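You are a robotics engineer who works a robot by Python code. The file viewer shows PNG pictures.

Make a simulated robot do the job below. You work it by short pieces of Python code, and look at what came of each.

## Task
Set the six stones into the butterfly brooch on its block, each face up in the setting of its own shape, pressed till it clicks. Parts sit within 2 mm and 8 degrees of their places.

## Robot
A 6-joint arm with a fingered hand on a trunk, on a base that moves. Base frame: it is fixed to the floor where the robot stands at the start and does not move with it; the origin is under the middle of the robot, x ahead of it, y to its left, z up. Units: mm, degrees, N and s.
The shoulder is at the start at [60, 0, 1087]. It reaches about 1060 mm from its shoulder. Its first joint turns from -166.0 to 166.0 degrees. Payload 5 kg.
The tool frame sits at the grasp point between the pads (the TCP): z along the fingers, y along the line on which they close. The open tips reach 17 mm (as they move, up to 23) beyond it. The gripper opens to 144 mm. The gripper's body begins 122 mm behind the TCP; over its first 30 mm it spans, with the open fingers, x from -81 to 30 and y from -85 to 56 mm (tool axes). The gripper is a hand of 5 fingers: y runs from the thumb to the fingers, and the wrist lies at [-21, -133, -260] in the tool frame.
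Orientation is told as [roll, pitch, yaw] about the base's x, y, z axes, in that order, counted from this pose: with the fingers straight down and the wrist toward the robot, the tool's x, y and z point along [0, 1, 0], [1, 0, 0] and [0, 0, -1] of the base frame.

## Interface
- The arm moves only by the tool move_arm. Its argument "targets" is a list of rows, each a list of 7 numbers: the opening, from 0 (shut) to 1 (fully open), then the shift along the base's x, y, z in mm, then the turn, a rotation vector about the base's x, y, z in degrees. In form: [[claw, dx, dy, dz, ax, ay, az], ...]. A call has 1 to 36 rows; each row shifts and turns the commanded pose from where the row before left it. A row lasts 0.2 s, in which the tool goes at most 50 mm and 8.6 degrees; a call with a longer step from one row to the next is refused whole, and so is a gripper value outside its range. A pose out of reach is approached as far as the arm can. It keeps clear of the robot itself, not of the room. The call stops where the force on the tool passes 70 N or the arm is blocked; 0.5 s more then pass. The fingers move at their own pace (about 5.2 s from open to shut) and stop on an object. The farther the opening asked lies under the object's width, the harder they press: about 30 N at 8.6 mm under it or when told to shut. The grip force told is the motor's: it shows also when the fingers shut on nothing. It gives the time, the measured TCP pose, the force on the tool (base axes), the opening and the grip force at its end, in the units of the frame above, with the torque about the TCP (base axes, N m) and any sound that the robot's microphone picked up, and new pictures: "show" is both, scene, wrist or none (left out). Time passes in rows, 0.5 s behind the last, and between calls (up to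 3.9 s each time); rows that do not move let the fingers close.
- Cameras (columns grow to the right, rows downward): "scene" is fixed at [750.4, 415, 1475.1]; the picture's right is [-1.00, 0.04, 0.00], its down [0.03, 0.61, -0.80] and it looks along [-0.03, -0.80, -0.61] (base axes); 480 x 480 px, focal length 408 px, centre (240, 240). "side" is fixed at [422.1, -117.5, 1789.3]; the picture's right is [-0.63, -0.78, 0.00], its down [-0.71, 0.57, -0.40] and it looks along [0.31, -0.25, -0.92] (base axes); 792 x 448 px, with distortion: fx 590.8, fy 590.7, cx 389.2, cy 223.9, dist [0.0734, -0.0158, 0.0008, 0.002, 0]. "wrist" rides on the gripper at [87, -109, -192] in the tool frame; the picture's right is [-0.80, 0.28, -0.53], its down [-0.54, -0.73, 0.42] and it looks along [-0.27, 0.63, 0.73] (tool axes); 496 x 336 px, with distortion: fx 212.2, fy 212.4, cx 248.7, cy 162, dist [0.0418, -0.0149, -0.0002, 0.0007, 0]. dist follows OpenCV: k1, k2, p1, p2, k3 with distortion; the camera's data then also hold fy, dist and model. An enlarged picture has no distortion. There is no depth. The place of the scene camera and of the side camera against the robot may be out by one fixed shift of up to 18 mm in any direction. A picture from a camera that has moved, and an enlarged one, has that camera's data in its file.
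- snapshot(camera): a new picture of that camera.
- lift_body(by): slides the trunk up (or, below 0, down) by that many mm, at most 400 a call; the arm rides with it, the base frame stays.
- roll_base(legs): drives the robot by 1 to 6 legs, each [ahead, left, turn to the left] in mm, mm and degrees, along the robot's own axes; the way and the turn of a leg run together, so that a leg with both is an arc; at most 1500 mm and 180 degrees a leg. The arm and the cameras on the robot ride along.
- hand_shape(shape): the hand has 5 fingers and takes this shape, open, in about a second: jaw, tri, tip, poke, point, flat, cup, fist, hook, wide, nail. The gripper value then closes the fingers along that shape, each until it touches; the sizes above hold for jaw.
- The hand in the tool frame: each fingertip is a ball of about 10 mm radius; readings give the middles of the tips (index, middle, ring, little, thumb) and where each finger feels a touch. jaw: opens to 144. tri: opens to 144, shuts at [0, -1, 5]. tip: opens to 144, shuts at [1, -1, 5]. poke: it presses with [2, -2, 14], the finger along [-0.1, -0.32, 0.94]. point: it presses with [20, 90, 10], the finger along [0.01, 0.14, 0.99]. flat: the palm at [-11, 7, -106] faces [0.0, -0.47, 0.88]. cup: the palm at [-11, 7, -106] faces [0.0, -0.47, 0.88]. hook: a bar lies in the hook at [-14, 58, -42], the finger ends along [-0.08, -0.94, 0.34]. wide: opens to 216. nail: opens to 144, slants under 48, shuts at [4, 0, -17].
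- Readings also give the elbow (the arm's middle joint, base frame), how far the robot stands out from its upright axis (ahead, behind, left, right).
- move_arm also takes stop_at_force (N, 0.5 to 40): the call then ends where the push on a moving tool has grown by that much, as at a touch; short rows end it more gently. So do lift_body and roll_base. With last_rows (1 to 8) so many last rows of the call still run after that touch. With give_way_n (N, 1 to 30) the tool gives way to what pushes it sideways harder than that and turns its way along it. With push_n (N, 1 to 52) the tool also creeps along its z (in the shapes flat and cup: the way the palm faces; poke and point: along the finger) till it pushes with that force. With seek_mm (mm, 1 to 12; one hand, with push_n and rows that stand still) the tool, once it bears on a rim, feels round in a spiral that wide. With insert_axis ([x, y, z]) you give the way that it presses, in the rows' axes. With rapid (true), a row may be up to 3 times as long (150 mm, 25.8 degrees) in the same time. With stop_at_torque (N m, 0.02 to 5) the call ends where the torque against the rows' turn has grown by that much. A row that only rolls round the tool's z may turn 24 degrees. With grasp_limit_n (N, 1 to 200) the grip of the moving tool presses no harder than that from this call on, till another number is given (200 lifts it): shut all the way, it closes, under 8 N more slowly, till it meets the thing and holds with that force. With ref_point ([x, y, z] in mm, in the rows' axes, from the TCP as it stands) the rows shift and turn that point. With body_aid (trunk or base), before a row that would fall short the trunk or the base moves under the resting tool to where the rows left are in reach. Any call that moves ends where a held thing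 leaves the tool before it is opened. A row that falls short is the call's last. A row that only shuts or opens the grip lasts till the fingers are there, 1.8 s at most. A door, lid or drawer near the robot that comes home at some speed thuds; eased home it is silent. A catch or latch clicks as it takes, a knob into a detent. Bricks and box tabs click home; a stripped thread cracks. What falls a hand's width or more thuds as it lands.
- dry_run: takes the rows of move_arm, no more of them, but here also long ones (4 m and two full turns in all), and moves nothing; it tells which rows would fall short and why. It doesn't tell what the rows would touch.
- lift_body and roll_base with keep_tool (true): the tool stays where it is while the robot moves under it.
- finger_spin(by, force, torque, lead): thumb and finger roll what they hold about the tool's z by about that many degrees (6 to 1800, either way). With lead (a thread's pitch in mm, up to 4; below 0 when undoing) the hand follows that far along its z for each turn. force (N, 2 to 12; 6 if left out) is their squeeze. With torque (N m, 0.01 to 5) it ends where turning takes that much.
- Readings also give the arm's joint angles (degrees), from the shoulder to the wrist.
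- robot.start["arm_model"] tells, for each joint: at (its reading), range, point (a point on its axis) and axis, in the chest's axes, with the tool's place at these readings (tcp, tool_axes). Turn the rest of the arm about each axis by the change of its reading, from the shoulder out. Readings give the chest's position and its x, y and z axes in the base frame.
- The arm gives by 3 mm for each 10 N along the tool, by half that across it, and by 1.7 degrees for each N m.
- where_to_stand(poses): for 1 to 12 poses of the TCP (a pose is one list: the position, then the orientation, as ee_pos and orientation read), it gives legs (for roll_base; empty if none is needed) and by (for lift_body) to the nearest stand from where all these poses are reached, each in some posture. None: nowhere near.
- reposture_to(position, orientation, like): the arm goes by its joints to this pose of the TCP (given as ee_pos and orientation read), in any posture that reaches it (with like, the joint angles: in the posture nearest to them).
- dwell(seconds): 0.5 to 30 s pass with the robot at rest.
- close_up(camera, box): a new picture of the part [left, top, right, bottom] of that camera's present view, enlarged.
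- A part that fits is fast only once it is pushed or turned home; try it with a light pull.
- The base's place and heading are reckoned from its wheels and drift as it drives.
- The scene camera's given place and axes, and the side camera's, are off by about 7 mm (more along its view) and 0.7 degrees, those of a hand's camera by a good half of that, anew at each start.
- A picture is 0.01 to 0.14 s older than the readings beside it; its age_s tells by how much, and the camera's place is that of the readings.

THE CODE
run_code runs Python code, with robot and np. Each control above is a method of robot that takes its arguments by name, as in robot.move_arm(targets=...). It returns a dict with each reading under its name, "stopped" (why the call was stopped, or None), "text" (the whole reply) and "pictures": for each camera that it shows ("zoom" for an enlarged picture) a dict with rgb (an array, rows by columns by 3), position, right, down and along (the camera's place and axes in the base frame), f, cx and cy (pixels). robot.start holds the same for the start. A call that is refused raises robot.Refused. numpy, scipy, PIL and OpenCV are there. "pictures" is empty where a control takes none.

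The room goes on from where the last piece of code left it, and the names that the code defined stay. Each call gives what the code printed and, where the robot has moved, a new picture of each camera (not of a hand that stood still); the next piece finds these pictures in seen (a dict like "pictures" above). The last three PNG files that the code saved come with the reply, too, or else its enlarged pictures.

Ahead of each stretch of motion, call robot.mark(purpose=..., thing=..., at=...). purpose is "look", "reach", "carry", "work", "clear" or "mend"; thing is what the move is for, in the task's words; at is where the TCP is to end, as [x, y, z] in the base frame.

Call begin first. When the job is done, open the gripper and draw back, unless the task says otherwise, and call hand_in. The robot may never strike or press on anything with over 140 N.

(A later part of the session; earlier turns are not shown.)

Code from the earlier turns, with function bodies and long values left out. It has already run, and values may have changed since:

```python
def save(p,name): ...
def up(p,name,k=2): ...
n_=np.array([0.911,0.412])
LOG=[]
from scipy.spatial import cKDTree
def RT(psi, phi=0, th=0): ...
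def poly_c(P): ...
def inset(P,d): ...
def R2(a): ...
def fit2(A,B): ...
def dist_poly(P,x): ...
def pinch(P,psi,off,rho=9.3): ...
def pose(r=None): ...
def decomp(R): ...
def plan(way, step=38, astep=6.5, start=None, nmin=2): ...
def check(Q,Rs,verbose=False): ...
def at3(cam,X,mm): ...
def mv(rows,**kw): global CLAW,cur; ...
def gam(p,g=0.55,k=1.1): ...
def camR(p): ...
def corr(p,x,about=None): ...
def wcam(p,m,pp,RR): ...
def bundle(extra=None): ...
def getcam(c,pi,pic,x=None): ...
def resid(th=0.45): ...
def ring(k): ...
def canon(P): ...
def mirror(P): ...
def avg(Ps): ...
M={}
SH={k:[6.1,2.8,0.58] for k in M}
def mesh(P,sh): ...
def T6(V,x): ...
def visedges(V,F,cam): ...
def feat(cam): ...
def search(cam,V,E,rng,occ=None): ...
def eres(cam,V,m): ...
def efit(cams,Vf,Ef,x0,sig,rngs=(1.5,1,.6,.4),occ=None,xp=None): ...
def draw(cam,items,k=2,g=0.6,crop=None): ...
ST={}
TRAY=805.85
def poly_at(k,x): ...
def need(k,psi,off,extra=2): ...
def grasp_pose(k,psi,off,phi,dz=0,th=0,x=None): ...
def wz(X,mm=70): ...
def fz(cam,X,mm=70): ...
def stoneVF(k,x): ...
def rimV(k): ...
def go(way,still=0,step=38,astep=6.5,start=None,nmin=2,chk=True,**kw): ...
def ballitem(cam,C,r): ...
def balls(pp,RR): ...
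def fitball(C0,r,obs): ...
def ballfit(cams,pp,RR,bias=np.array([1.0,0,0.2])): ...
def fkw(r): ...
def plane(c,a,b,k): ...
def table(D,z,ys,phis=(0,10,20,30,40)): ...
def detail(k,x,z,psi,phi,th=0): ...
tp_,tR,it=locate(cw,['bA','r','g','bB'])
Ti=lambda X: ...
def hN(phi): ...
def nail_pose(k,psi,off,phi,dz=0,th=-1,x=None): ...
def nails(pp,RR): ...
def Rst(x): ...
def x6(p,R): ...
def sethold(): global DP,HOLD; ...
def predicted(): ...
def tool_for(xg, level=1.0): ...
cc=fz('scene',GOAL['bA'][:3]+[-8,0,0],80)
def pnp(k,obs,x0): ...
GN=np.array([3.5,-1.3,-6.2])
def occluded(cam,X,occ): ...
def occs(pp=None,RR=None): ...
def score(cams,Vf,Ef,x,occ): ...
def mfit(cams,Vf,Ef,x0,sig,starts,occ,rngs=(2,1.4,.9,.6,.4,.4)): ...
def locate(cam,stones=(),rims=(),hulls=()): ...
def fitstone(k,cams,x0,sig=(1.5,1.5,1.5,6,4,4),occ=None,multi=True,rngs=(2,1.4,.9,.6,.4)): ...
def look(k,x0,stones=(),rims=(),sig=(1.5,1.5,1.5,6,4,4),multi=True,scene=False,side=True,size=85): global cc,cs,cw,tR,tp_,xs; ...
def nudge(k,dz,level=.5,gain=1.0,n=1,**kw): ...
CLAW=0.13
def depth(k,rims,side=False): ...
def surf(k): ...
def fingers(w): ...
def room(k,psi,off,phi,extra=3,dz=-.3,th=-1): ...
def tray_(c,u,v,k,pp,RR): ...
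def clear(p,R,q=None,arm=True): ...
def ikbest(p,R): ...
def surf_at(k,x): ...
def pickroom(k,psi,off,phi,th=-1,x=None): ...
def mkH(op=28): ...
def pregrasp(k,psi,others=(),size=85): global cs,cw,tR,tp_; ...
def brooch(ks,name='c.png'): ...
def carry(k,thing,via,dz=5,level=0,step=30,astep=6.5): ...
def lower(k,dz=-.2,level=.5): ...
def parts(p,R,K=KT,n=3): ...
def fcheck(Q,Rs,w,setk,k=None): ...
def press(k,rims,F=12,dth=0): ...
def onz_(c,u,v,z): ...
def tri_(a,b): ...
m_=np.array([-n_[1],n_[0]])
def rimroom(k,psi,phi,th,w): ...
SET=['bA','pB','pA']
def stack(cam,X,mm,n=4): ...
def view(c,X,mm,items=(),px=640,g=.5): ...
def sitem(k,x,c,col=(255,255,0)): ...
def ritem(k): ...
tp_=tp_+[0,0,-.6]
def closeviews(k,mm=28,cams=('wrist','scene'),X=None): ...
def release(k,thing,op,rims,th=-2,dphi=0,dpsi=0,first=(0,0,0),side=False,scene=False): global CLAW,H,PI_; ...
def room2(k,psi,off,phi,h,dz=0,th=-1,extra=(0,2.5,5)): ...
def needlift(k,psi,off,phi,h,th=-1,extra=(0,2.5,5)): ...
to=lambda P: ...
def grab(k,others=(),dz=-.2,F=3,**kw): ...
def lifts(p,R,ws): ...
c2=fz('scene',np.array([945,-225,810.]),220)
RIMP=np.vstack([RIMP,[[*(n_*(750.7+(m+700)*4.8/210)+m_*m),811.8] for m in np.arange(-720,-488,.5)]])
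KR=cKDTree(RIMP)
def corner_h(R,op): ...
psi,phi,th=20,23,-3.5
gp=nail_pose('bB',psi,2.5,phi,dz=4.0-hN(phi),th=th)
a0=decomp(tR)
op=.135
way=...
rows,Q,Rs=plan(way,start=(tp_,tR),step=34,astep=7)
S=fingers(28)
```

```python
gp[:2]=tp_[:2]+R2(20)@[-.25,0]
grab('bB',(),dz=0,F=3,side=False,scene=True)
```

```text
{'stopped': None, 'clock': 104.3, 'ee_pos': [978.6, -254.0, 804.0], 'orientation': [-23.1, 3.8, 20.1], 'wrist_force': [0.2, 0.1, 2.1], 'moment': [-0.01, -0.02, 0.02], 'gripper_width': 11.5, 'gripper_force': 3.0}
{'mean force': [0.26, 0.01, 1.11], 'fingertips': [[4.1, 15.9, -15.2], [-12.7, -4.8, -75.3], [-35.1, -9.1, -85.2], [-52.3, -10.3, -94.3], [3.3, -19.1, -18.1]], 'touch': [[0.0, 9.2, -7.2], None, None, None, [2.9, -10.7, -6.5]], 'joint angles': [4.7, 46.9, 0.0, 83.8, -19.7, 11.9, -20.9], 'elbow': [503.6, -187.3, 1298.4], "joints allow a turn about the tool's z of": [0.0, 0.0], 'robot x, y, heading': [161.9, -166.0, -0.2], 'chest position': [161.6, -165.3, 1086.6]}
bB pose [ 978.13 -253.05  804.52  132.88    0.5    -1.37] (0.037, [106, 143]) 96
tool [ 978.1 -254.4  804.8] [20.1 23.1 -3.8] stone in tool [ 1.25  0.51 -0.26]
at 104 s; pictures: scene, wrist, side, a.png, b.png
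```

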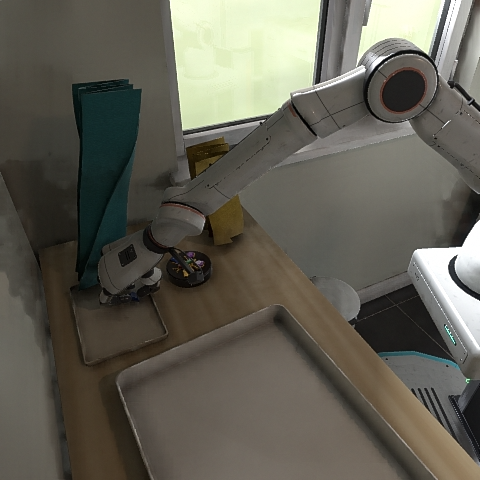

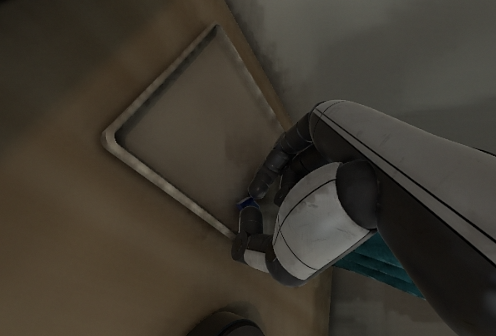

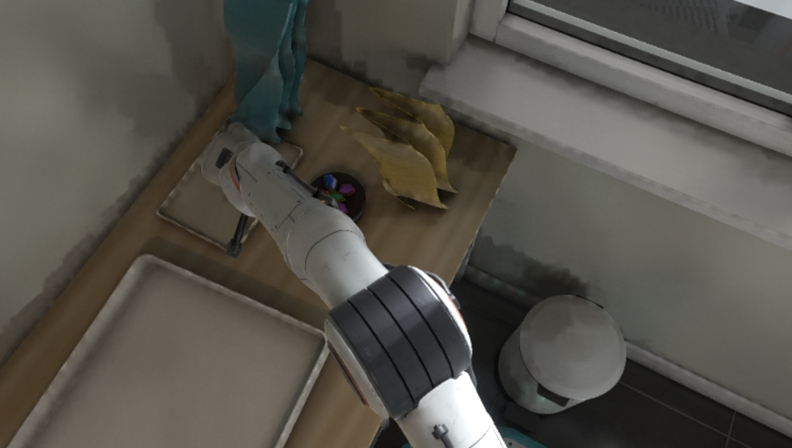

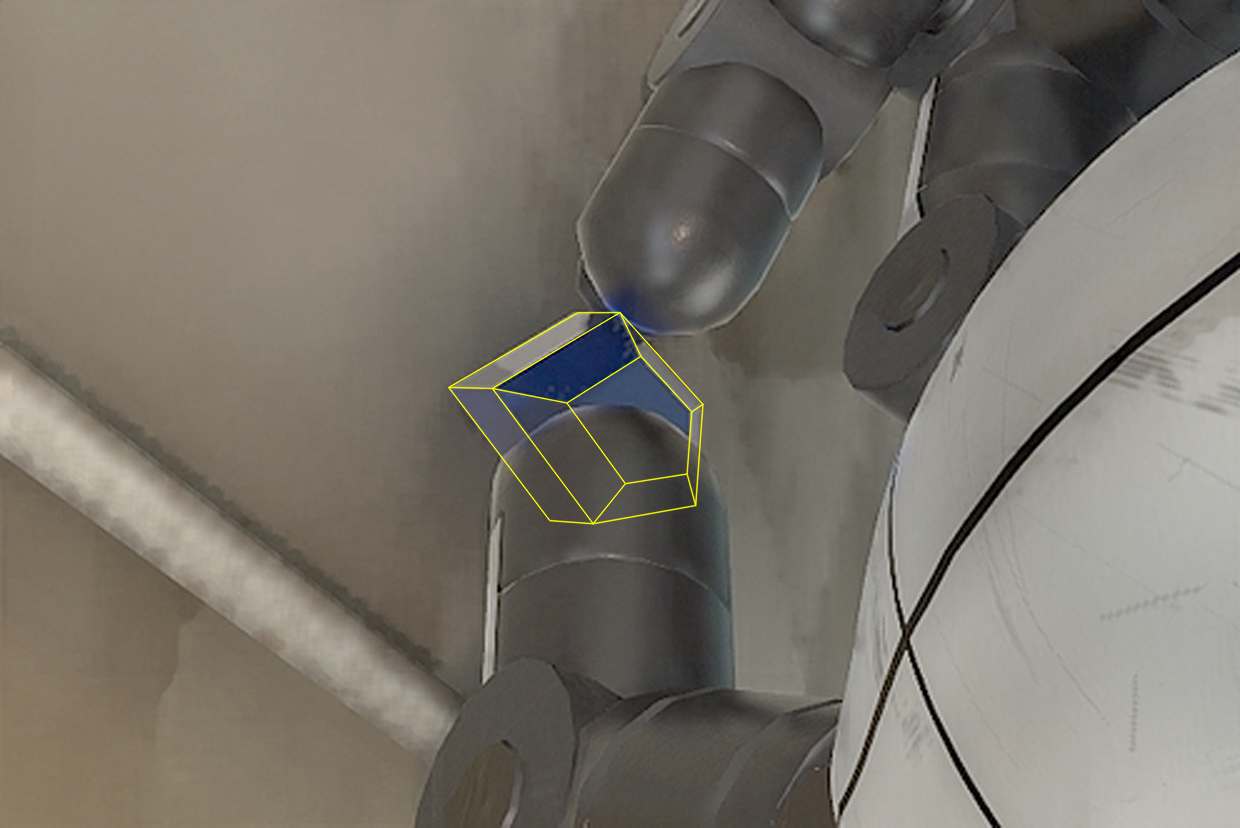

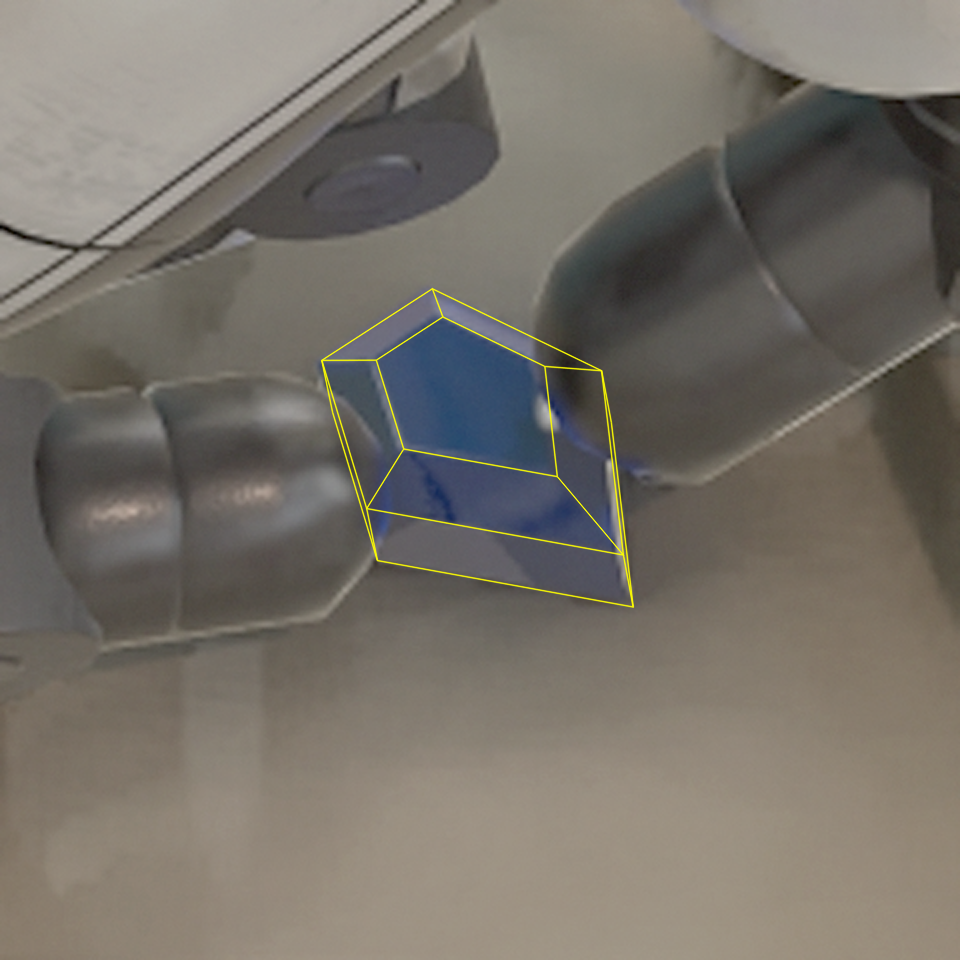

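```python
tp_,tR=pose();tp_=tp_+[-.1,.6,1.0];xs=np.array([978.0,-251.5,805.8,133.0,0,0]);sethold();H=mkH(12)
xg=np.array([*(n_*791+m_*-553),TRAY+.4,183,0,0]);p1,R1_=tool_for(xg,0);a1=decomp(R1_);a0=decomp(tR);print(xg,p1,a1)
way=[[*(tp_+[-1,4,8]),a0[0]+1,22,-4.2,0],[*((tp_+p1)/2+[0,3,14]),42,19,-5,0],[*(p1+[1,-2,7]),a1[0]-2,22.7,-3.9,0],[*p1,*a1,0]]
rows,Q,Rs=plan(way,start=(tp_,tR),step=30,astep=6);check(Q,Rs,True)
S=fingers(20);print([round(float((KR.query(S[:,:3]@R.T+q[:3])[0]-S[:,3]-2.2).min()),1) for q,R in zip(Q,Rs)])
print(robot.dry_run(targets=rows)['text'])
H=mkH(21)
for phi in(8,10,12): pickroom('bB',-72,2,phi,-1,xg)
for ps in(10,13,16):
    for phi in(8,10,12):
        for th in(-1,-3): room2('bB',ps,2,phi,3.2,dz=-.5,th=th,extra=(0,6))
```

```text
[ 948.44 -177.89  806.25  183.      0.      0.  ] [ 950.21 -178.73  805.45] [70.1 23.1 -3.8]
[ 978. -253.  805.] {'y': 85, 't': 17, 'w': 105, 'b': 99, 'e': 0} [  5.  47.   0.  84. -20.  12. -21.]
[ 978. -251.  811.] {'y': 83, 't': 17, 'w': 104, 'b': 108, 'e': 0} [  5.  46.   0.  83. -14.  13. -27.]
[ 977. -247.  814.] {'y': 82, 't': 21, 'w': 104, 'b': 113, 'e': 0} [  5.  46.   0.  83.  -8.  14. -35.]
[ 975. -241.  816.] {'y': 79, 't': 26, 'w': 104, 'b': 117, 'e': 0} [  5.  46.   0.  83.   2.  15. -46.]
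[ 972. -234.  817.] {'y': 74, 't': 34, 'w': 106, 'b': 122, 'e': 0} [  6.  45.   0.  84.  13.  17. -61.]
[ 969. -226.  819.] {'y': 68, 't': 45, 'w': 108, 'b': 126, 'e': 0} [  6.  45.   0.  84.  23.  20. -77.]
[ 966. -217.  819.] {'y': 63, 't': 56, 'w': 110, 'b': 121, 'e': 0} [  7.  45.   0.  84.  30.  23. -89.]
[ 963. -210.  819.] {'y': 59, 't': 66, 'w': 114, 'b': 111, 'e': 0} [  7.  45.   0.  84.  34.  26. -99.]
[ 960. -203.  819.] {'y': 55, 't': 78, 'w': 118, 'b': 99, 'e': 0} [   7.   45.    0.   84.   38.   29. -109.]
[ 958. -196.  818.] {'y': 52, 't': 89, 'w': 121, 'b': 89, 'e': 0} [   8.   45.    0.   84.   41.   32. -119.]
[ 955. -190.  817.] {'y': 48, 't': 90, 'w': 122, 'b': 79, 'e': 0} [   8.   45.    0.   85.   43.   35. -127.]
[ 953. -185.  815.] {'y': 46, 't': 90, 'w': 122, 'b': 71, 'e': 0} [   8.   45.    0.   85.   45.   37. -133.]
[ 952. -182.  813.] {'y': 44, 't': 90, 'w': 123, 'b': 65, 'e': 0} [   9.   46.    0.   85.   45.   39. -137.]
[ 951. -180.  810.] {'y': 43, 't': 90, 'w': 123, 'b': 62, 'e': 0} [   9.   46.    0.   84.   46.   40. -140.]
[ 950. -179.  805.] {'y': 44, 't': 91, 'w': 123, 'b': 59, 'e': 0} [   9.   47.    0.   84.   47.   41. -142.]
{'y': 43.1, 't': 17.0, 'w': 104.2, 'b': 59.2, 'e': 0.0} 14 rows
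[1.8, 7.8, 10.9, 12.4, 13.6, 14.5, 15.1, 15.2, 15.0, 14.6, 14.0, 12.6, 11.1, 8.6, 4.5]
every row is in reach
fingertips at the last pose, as now bent (base frame): [[947.0, -160.0, 816.0], [933.0, -172.0, 878.0], [948.0, -181.0, 897.0], [960.0, -185.0, 912.0], [935.0, -191.0, 821.0]]
pick bB -72 2 8 dev 9 {} {'y': 187, 't': 72, 'w': 31, 'b': 70, 'e': 0} [ -9.  61.   0.  57. -63.  82.  72.]
pick bB -72 2 10 dev 9 {} {'y': 189, 't': 71, 'w': 24, 'b': 70, 'e': 0} [ -9.  63.   0.  54. -64.  85.  69.]
pick bB -72 2 12 dev 9 {} {'y': 191, 't': 71, 'w': 18, 'b': 71, 'e': 0} [ -9.  65.   0.  50. -65.  89.  65.]
bB 10 2 8 dev 14 com 1.3 {} y17 t68 [ 49.  14. -82.]
bB 10 2 8 dev 14 com 1.3 {} y16 t64 [ 36.  15. -70.]
bB 10 2 10 dev 14 com 1.3 {} y22 t69 [ 49.  11. -81.]
bB 10 2 10 dev 14 com 1.3 {} y21 t65 [ 33.  13. -66.]
bB 10 2 12 dev 14 com 1.3 {} y27 t70 [ 47.   8. -78.]
bB 10 2 12 dev 14 com 1.3 {} y26 t66 [ 28.  10. -61.]
bB 13 2 8 dev 8 com 1.8 {} y15 t67 [ 52.  16. -88.]
bB 13 2 8 dev 8 com 1.8 {} y13 t64 [ 40.  17. -77.]
bB 13 2 10 dev 8 com 1.8 {} y20 t68 [ 53.  14. -88.]
bB 13 2 10 dev 8 com 1.8 {} y18 t65 [ 39.  15. -75.]
bB 13 2 12 dev 8 com 1.8 {} y25 t70 [ 53.  11. -89.]
bB 13 2 12 dev 8 com 1.8 {} y23 t66 [ 37.  12. -73.]
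bB 16 2 8 dev 6 com 2.2 {'pB': [2.3, 1.4]} y12 t67 [ 53.  19. -93.]
bB 16 2 8 dev 6 com 2.2 {'pB': [2.4, 1.7]} y11 t63 [ 42.  20. -84.]
bB 16 2 10 dev 6 com 2.2 {'pB': [2.3, 1.5]} y17 t68 [ 54.  16. -94.]
bB 16 2 10 dev 6 com 2.2 {'pB': [2.5, 1.9]} y16 t65 [ 42.  17. -83.]
bB 16 2 12 dev 6 com 2.2 {'pB': [2.4, 1.6]} y22 t70 [ 56.  13. -96.]
bB 16 2 12 dev 6 com 2.2 {} y21 t67 [ 42.  14. -82.]
at 104 s; pictures: scene, wrist, side
```

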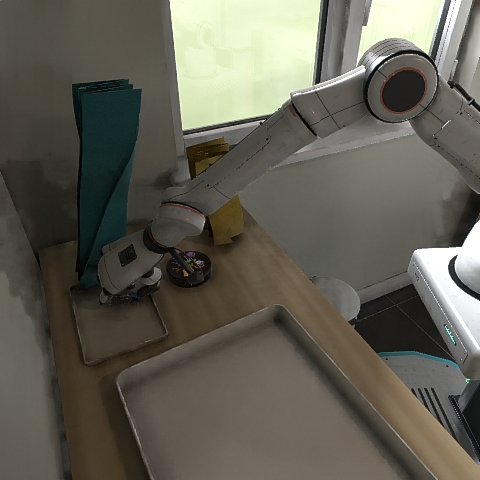

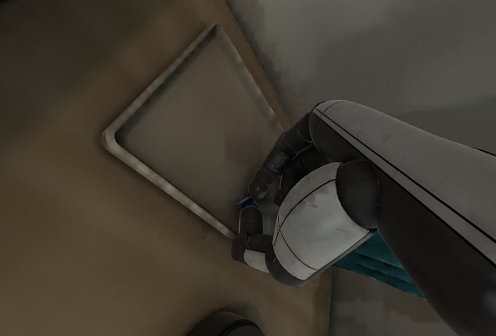

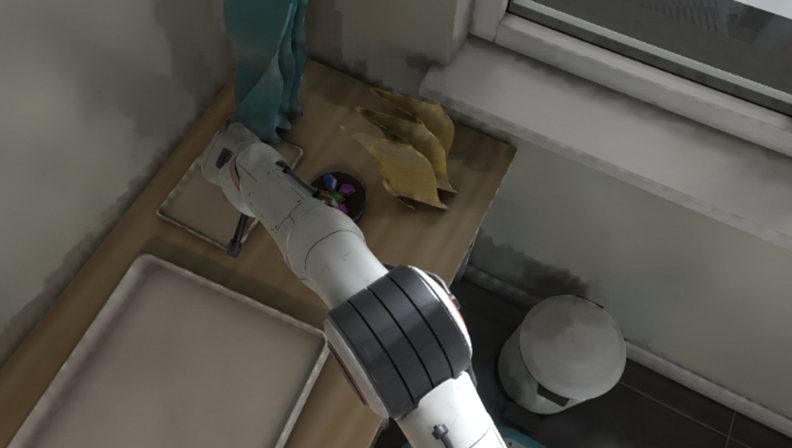

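```python
rows[-1][3]+=.5
robot.mark(purpose='carry',thing='second blue stone (turned and set down for a regrip)',at=list(p1))
mv(rows)
look('bB',predicted(),size=85,sig=(1.2,1.2,1,4,5,5),side=True,scene=True)
```

```text
{'stopped': 'stopped in row 4: the held thing left the tool; the commanded pose is now the measured one', 'clock': 105.3, 'ee_pos': [975.6, -241.5, 816.3], 'orientation': [-21.1, 4.8, 24.8], 'wrist_force': [0.5, -0.8, 0.3], 'moment': [-0.02, 0.02, 0.03], 'gripper_width': 1.2, 'gripper_force': 0.1}
{'fingertips': [[5.5, 10.7, -15.4], [-12.3, -5.8, -67.6], [-35.7, -10.1, -79.1], [-50.8, -11.4, -87.6], [2.6, -12.7, -18.0]], 'joint angles': [5.2, 45.8, 0.0, 83.3, 1.6, 15.4, -46.8], 'elbow': [501.2, -191.0, 1303.6], "joints allow a turn about the tool's z of": [0.0, 0.0], 'robot x, y, heading': [161.9, -166.0, -0.2], 'chest position': [161.6, -165.4, 1086.6], 'stopped in row 4': 'the held thing left the tool; the commanded pose is now the measured one'}
bB pose [ 971.79 -236.97  819.68  133.18    2.      0.78] (0.021, [9, 0, 86]) 36
tool [ 975.1 -241.9  817.1] [24.8 21.1 -4.8] stone in tool [ 4.57 -1.14 -4.44]
at 105 s; pictures: scene, wrist, side, a.png, b.png, c.png
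```

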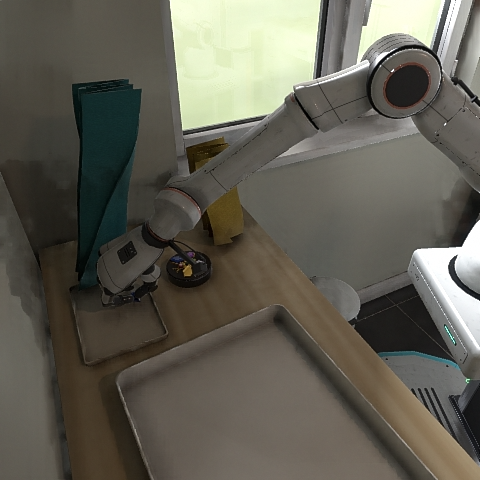

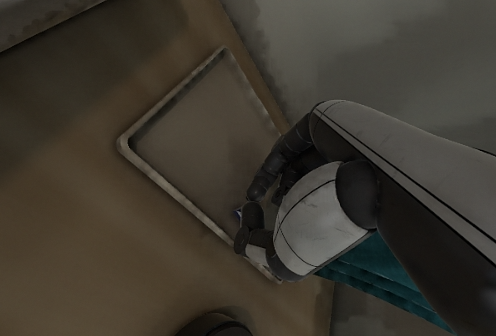

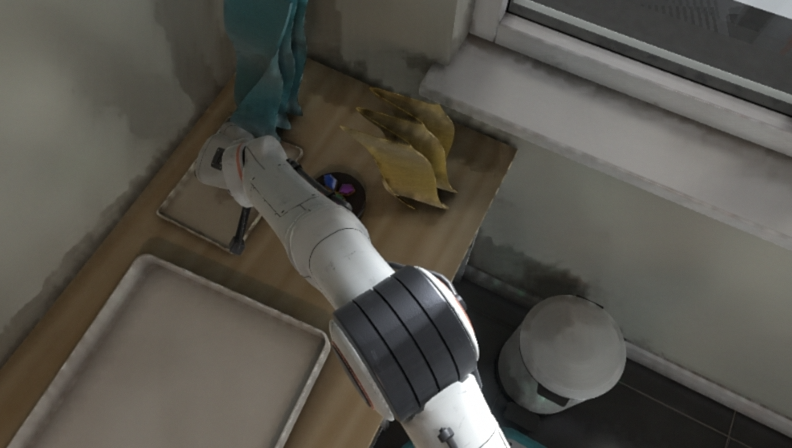

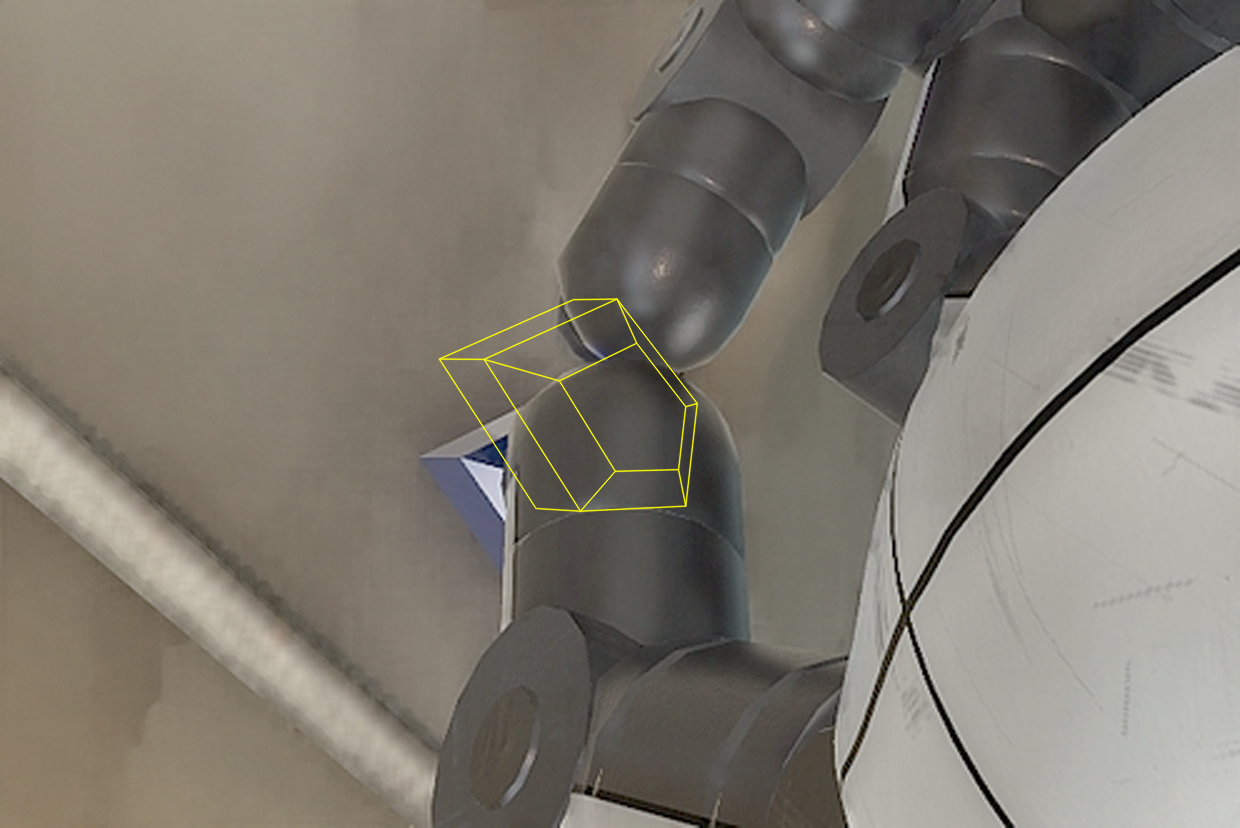

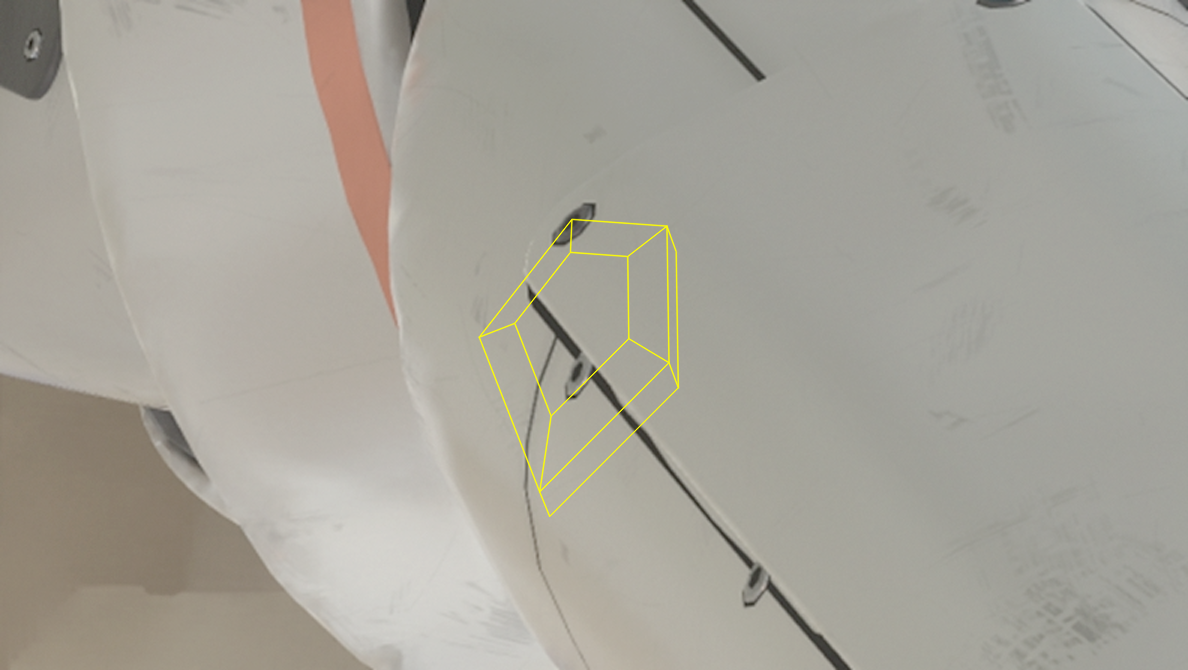

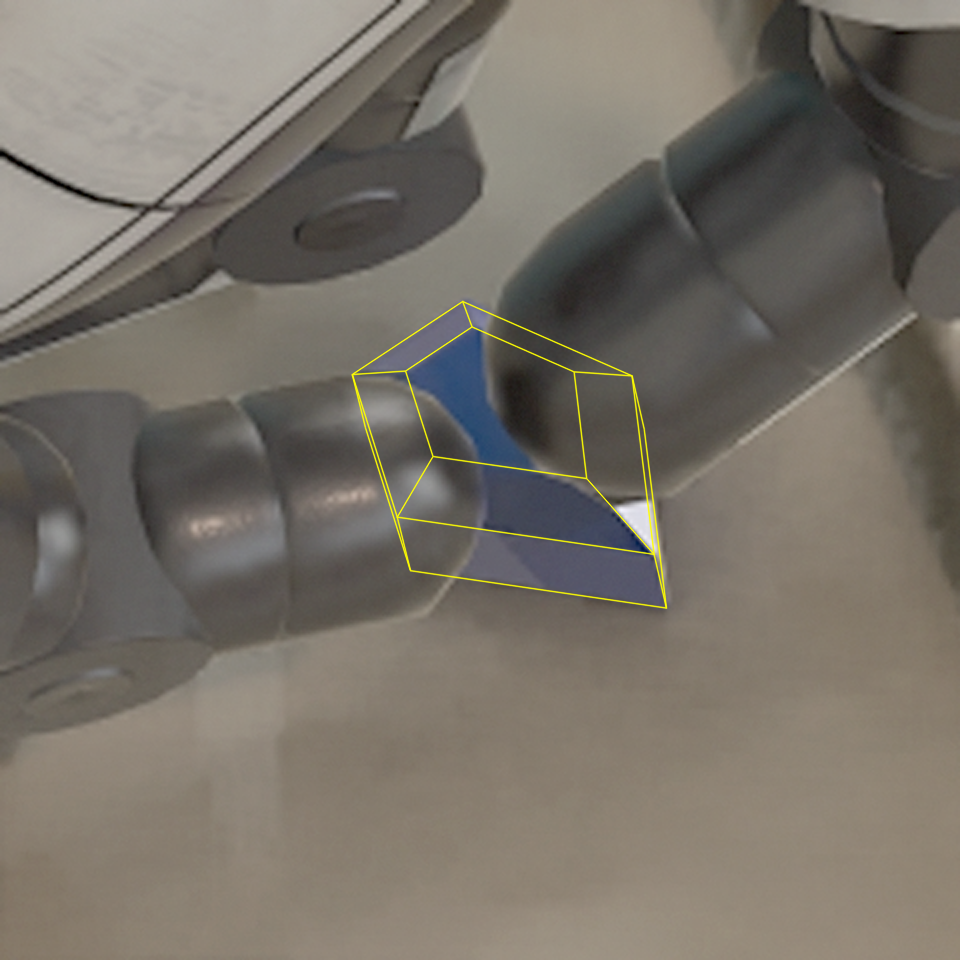

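```python
o,d=np.array(cc['position']),xs[:3]-cc['position'];X=o+d*(805.8-o[2])/d[2];print(X)
cc=stack('scene',X,80);V,F=mesh(M['bB'],SH['bB'])
x,info,s_=mfit([cc],lambda x,i:T6(V,x),lambda V,c:visedges(V,F,c),np.r_[X,133.2,.2,0],(2,2,.01,4,.05,.05),[np.zeros(6)],occs(tp_,tR),(1.4,.9,.6,.4));print(x,info,s_)
x_old,info,s_=mfit([c2],lambda x,i:T6(V,x),lambda V,c:visedges(V,F,c),ST['bB'],(2,2,.01,4,.05,.05),[np.zeros(6)],None,(1.4,.9,.6,.4));print('old by scene',x_old-ST['bB'],info)
ST['bB']=x.copy();print(x[:2]@n_,x[:2]@m_)
cw=wz(x[:3]+[0,0,5],85);tp_,tR,it=locate(cw,['bB']);print(tp_,decomp(tR))
save(draw(cw,[it],2),'a.png');save(view(cc,x[:3]+[0,0,5],50,[sitem('bB',x,cc)]),'b.png')
up(gam(fz('side',np.array([1005,-290,890.]),170)),'c.png',1.7)
```

```text
[ 976.2  -250.69  805.8 ]
[ 976.15 -251.11  805.8   133.08    0.2    -0.  ] (0.01, [87]) 38.565677154422545
old by scene [ 0.18 -0.56  0.   -0.37 -0.01  0.  ] (0.06, [212])
785.8157812235593 -630.9332878806887
tool correction [-0.9  -0.25  0.35 -0.   -0.   -0.01] (0.002, [51]) 36
[ 974.7  -241.75  816.65] [24.79 21.1  -4.8 ]
at 105 s; pictures: a.png, b.png, c.png
```

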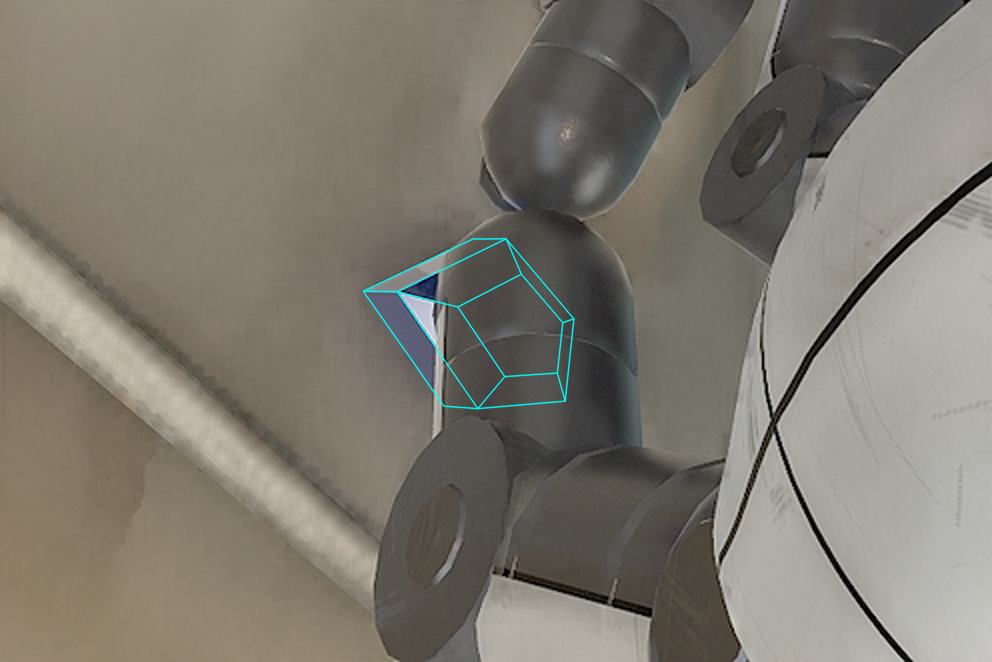

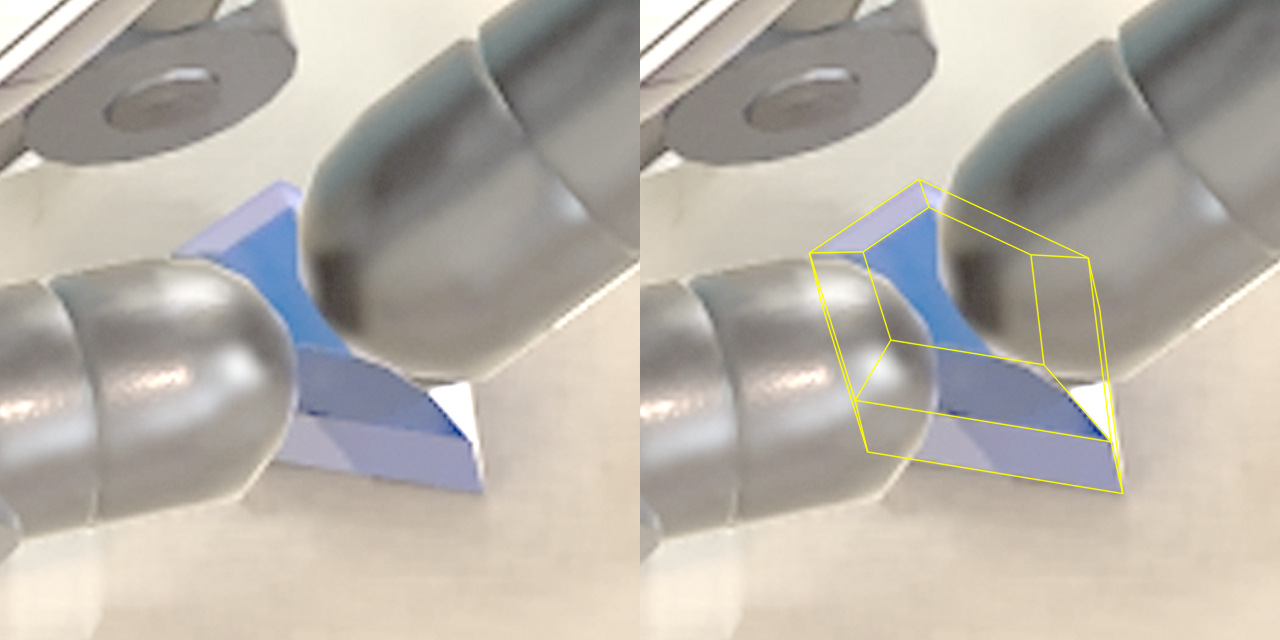

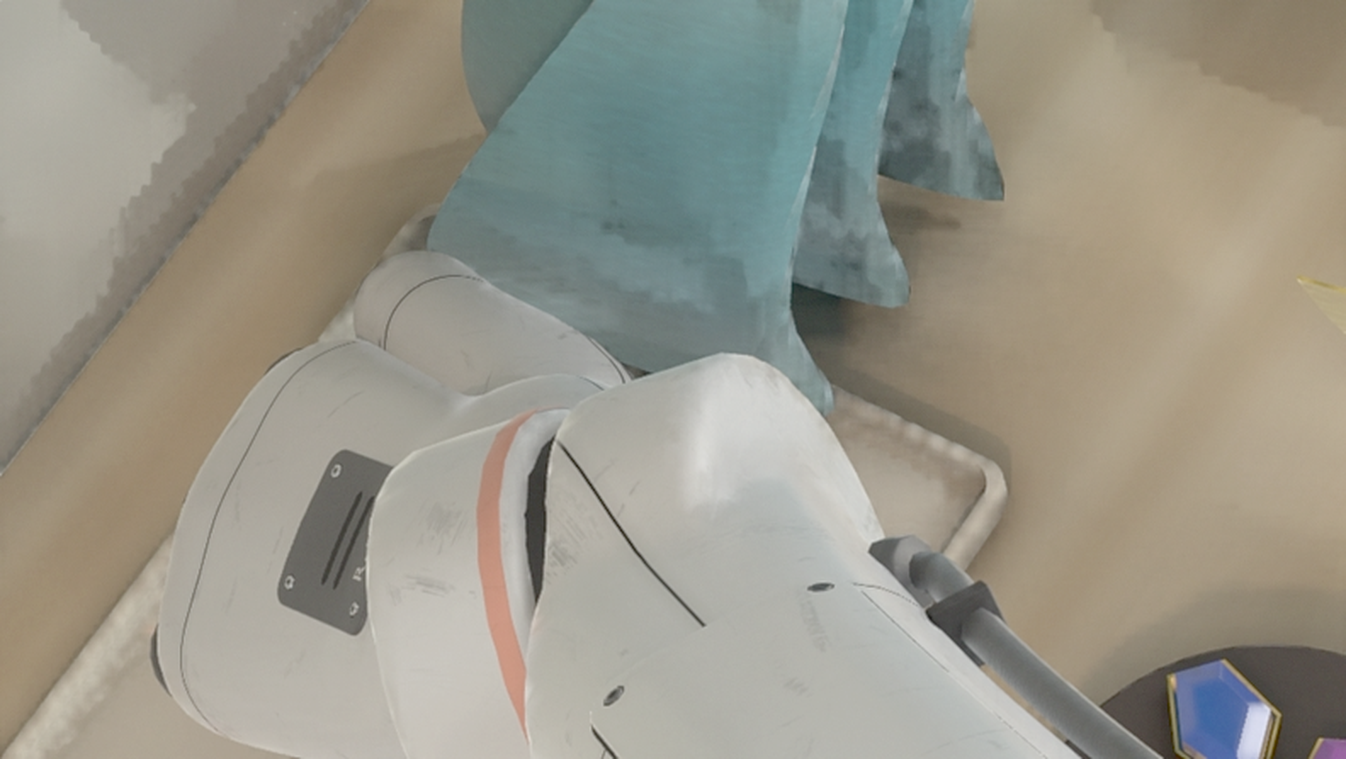

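```python
ST['bB'][:2]+=[-.15,.4];ST['bB'][3]+=.3;tp_=tp_+[-.1,.3,.2]
def Bi(op): return np.array([9.6,4.6+op/2,-4.7])
def floor_pose(k,psi,off,phi,th,along=0,op=11,gap=0,x=None):
    x=ST[k] if x is None else x;R=RT(psi,phi,th)
    dev,w,com,out=pinch(poly_at(k,x),psi,off-3.5,rho=1);c=(out[0][0]+out[1][0])/2+R2(psi)@[along,3.5]
    p=np.array([*c,0])-R@GN;p[2]=TRAY-.8+gap-(R@Bi(op))[2]
    return p,R,dev,w
H=mkH(18)
for psi in(10,13,16):
  for phi in(19,21,23):
    for th in(-3,-4):
        p,R,dev,w=floor_pose('bB',psi,3.5,phi,th,along=1,op=14)
        S=fingers(26);X=S[:,:3]@R.T+p;d=KR.query(X)[0]-S[:,3]-2.2;q=ikbest(p,R);dd,q=clear(p,R,q)
        print(psi,phi,th,p,'dev %.0f w %.1f rim %.1f'%(dev,w,d.min()),'t',round(dd['t']),q[4:].round(0))
R=RT(20.1,23.1,-3.8);S=fingers(27.5);print('last time rim',(KR.query(S[:,:3]@R.T+[978.5,-253.4,805])[0]-S[:,3]-2.2).min())
p,R,dev,w=floor_pose('bB',13,3.5,21,-3.5)
print(((np.c_[poly_at('bB',ST['bB']),[TRAY+5.7]*5]-p)@R).round(1))
```

```text
10 19 -3 [ 977.94 -252.04  804.34] dev 12 w 19.8 rim 1.2 t 11 [-32.  16.  -0.]
10 19 -4 [ 977.85 -252.05  804.54] dev 12 w 19.8 rim 2.0 t 11 [-31.  18.  -3.]
10 21 -3 [ 977.97 -252.2   804.71] dev 12 w 19.8 rim 1.3 t 13 [-41.  17.   8.]
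10 21 -4 [ 977.9  -252.21  804.91] dev 12 w 19.8 rim 2.1 t 13 [-39.  18.   4.]
10 23 -3 [ 978.01 -252.35  805.08] dev 12 w 19.8 rim 1.4 t 15 [-49.  17.  15.]
10 23 -4 [ 977.94 -252.36  805.29] dev 12 w 19.8 rim 2.2 t 15 [-46.  19.  11.]
13 19 -3 [ 977.97 -251.92  804.34] dev 9 w 19.7 rim 0.9 t 12 [-24.  15. -10.]
13 19 -4 [ 977.89 -251.94  804.54] dev 9 w 19.7 rim 1.7 t 11 [-23.  17. -12.]
13 21 -3 [ 978.02 -252.08  804.71] dev 9 w 19.7 rim 1.0 t 14 [-34.  15.  -1.]
13 21 -4 [ 977.94 -252.09  804.91] dev 9 w 19.7 rim 1.8 t 13 [-32.  16.  -4.]
13 23 -3 [ 978.06 -252.23  805.08] dev 9 w 19.7 rim 1.1 t 16 [-44.  15.   8.]
13 23 -4 [ 977.99 -252.24  805.29] dev 9 w 19.7 rim 1.9 t 16 [-41.  16.   4.]
16 19 -3 [ 978.   -251.81  804.34] dev 5 w 19.6 rim 0.7 t 13 [-14.  14. -22.]
16 19 -4 [ 977.92 -251.83  804.54] dev 5 w 19.6 rim 1.4 t 12 [-15.  16. -23.]
16 21 -3 [ 978.06 -251.96  804.71] dev 5 w 19.6 rim 0.7 t 15 [-24.  13. -12.]
16 21 -4 [ 977.98 -251.98  804.91] dev 5 w 19.6 rim 1.5 t 15 [-24.  15. -14.]
16 23 -3 [ 978.11 -252.1   805.08] dev 5 w 19.6 rim 0.8 t 17 [-36.  13.  -1.]
16 23 -4 [ 978.03 -252.13  805.29] dev 5 w 19.6 rim 1.6 t 17 [-34.  14.  -5.]
last time rim 0.6117558907469958
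[[ 15.5 -11.4 -12.5]
 [ -3.8 -11.2  -5.1]
 [-15.7   1.   -1.4]
 [-10.3   9.8  -4. ]
 [  5.9   7.3 -10.1]]
at 105 s; pictures: none, as the robot has not moved
```

```python
psi,phi,th=13,20.5,-2.7;op=.13
gp,R,dev,w=floor_pose('bB',psi,3.5,phi,th,along=.7,op=14);print(gp)
way=[[*(gp+[-.6,2,11.5]),psi+2,phi,th-.3,op],[*(gp+[0,0,5]),psi,phi,th,op]]
rows,Q,Rs=plan(way,start=(tp_,tR),step=12,astep=4.5,nmin=5);check(Q,Rs);print(np.round(rows,1))
for r_ in rows: r_[0]=op
robot.mark(purpose='mend',thing='second blue stone',at=list(gp))
mv(rows,grasp_limit_n=200)
pregrasp('bB',psi,(),85)
cc=fz('scene',ST['bB'][:3],100);save(draw(cc,[sitem('bB',ST['bB'],cc)],2),'b.png')
```

```text
[ 977.74 -252.1   804.56]
{'y': 79.0, 't': 12.6, 'w': 101.6, 'b': 107.1, 'e': 0.0} 5 rows
[[ 0.   0.6 -2.1 -0.   0.4 -0.4 -2.5]
 [ 0.1  0.8 -2.9 -0.2  0.4 -0.5 -3.3]
 [ 0.1  0.8 -2.7 -0.4  0.3 -0.5 -3. ]
 [ 0.1  0.6 -2.  -2.1  0.1 -0.3 -2.1]
 [ 0.1  0.3 -1.  -4.6  0.  -0.1 -1. ]]
{'stopped': None, 'clock': 106.7, 'ee_pos': [979.1, -252.6, 806.6], 'orientation': [-20.5, 2.3, 13.3], 'wrist_force': [-0.1, 0.2, 0.1], 'moment': [-0.01, 0.0, 0.01], 'gripper_width': 18.4, 'gripper_force': 0.1}
{'fingertips': [[3.7, 19.5, -15.2], [-11.8, -6.4, -66.8], [-35.6, -10.4, -77.5], [-50.8, -11.4, -87.6], [3.4, -21.2, -18.1]], 'joint angles': [4.3, 46.8, 0.0, 83.3, -30.4, 13.8, -3.8], 'elbow': [508.3, -188.3, 1300.4], "joints allow a turn about the tool's z of": [0.0, 0.0], 'robot x, y, heading': [161.9, -166.0, -0.2], 'chest position': [161.7, -165.4, 1086.6]}
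tool correction [-0.29 -0.53  1.27 -0.01 -0.01  0.  ] (0.015, [118]) 61
true [ 978.81 -253.13  807.87] [13.3  20.51 -2.3 ] to go [-1.08  1.03 -3.32] along/lateral [-0.82  1.25]
at 107 s; pictures: scene, wrist, side, a.png, b.png
```

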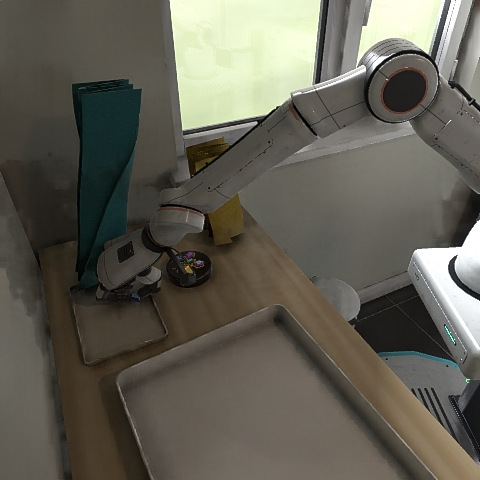

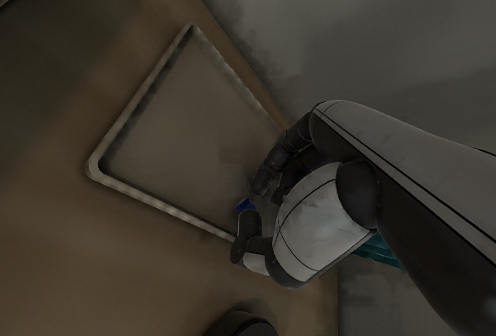

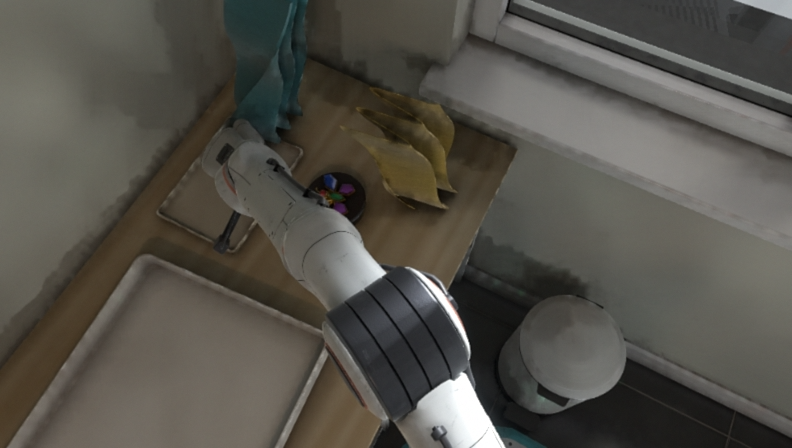

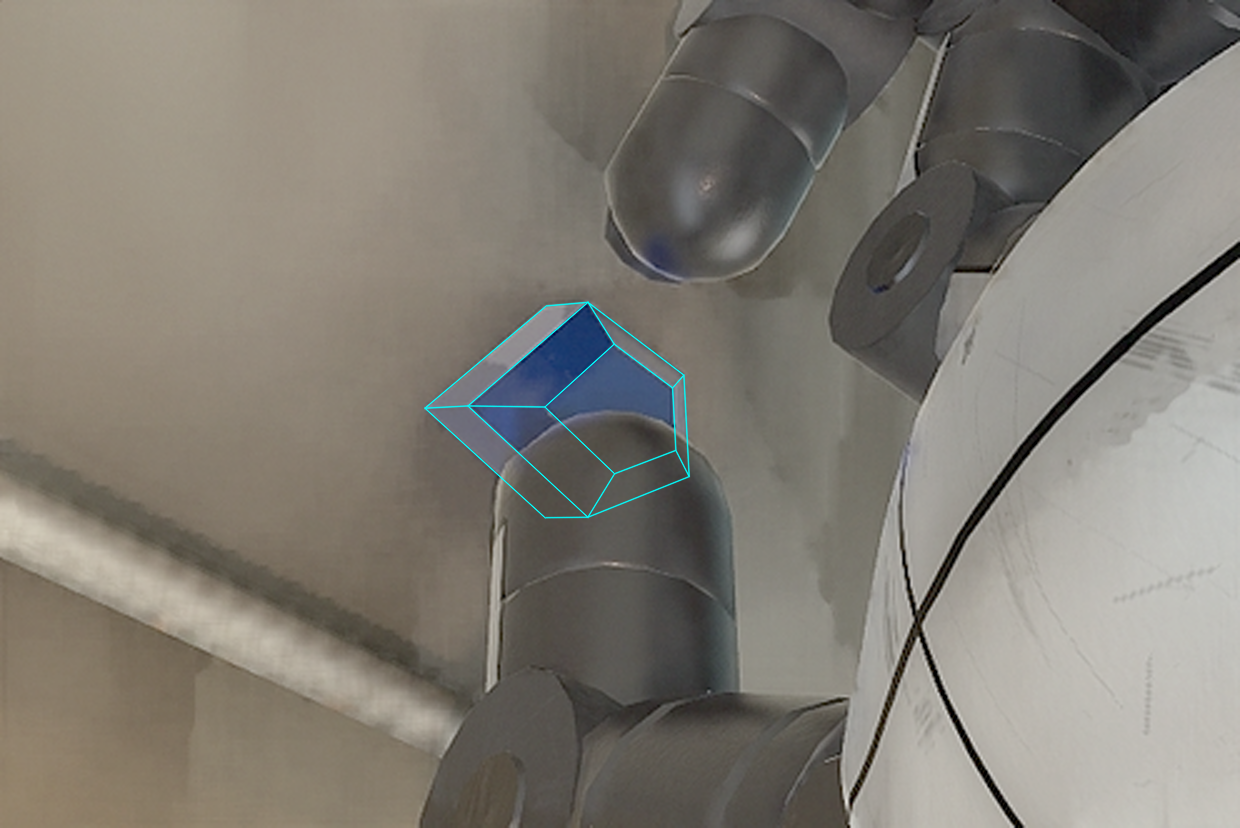

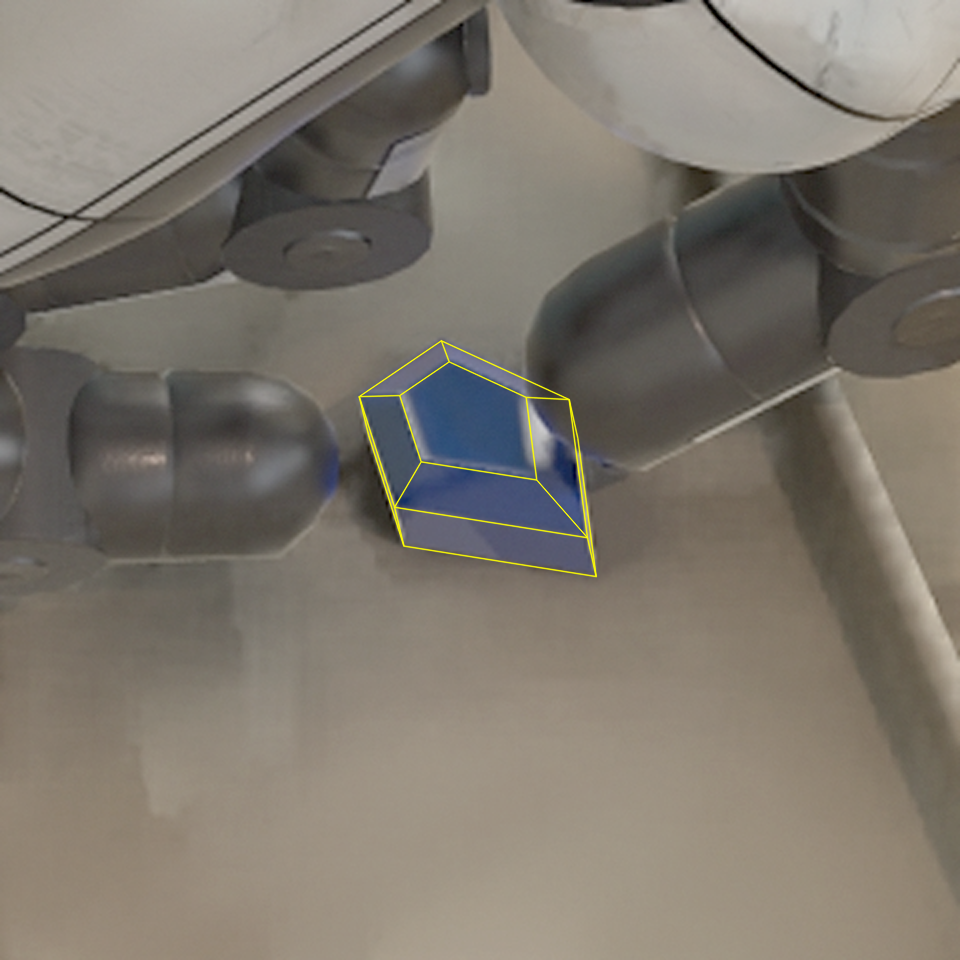

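```python
gp[:2]+=R2(psi)@[.3,0]
grab('bB',(),dz=-.5,F=3,side=False,scene=True)
```

```text
{'stopped': None, 'clock': 108.6, 'ee_pos': [978.3, -251.9, 803.2], 'orientation': [-20.4, 2.5, 13.3], 'wrist_force': [-1.2, -0.7, 1.1], 'moment': [-0.03, 0.03, 0.04], 'gripper_width': 11.7, 'gripper_force': 3.3}
{'mean force': [-0.01, -0.3, 0.69], 'fingertips': [[3.9, 16.2, -15.0], [-12.1, -5.1, -74.3], [-35.6, -8.9, -85.6], [-50.7, -10.0, -93.9], [2.7, -17.6, -17.8]], 'touch': [[-1.9, 9.1, -5.6], None, None, None, [0.2, -9.6, -5.8]], 'joint angles': [4.1, 47.1, 0.0, 83.5, -31.8, 13.4, -2.2], 'elbow': [504.5, -188.7, 1298.4], "joints allow a turn about the tool's z of": [0.0, 0.0], 'robot x, y, heading': [161.9, -166.0, -0.2], 'chest position': [161.6, -165.4, 1086.6]}
bB pose [ 977.53 -251.22  805.26  132.21    0.15    0.2 ] (0.027, [96, 130]) 97
tool [ 977.8 -252.3  804. ] [13.3 20.4 -2.5] stone in tool [ 0.61 -0.07 -1.57]
at 109 s; pictures: scene, wrist, side, a.png, b.png
```

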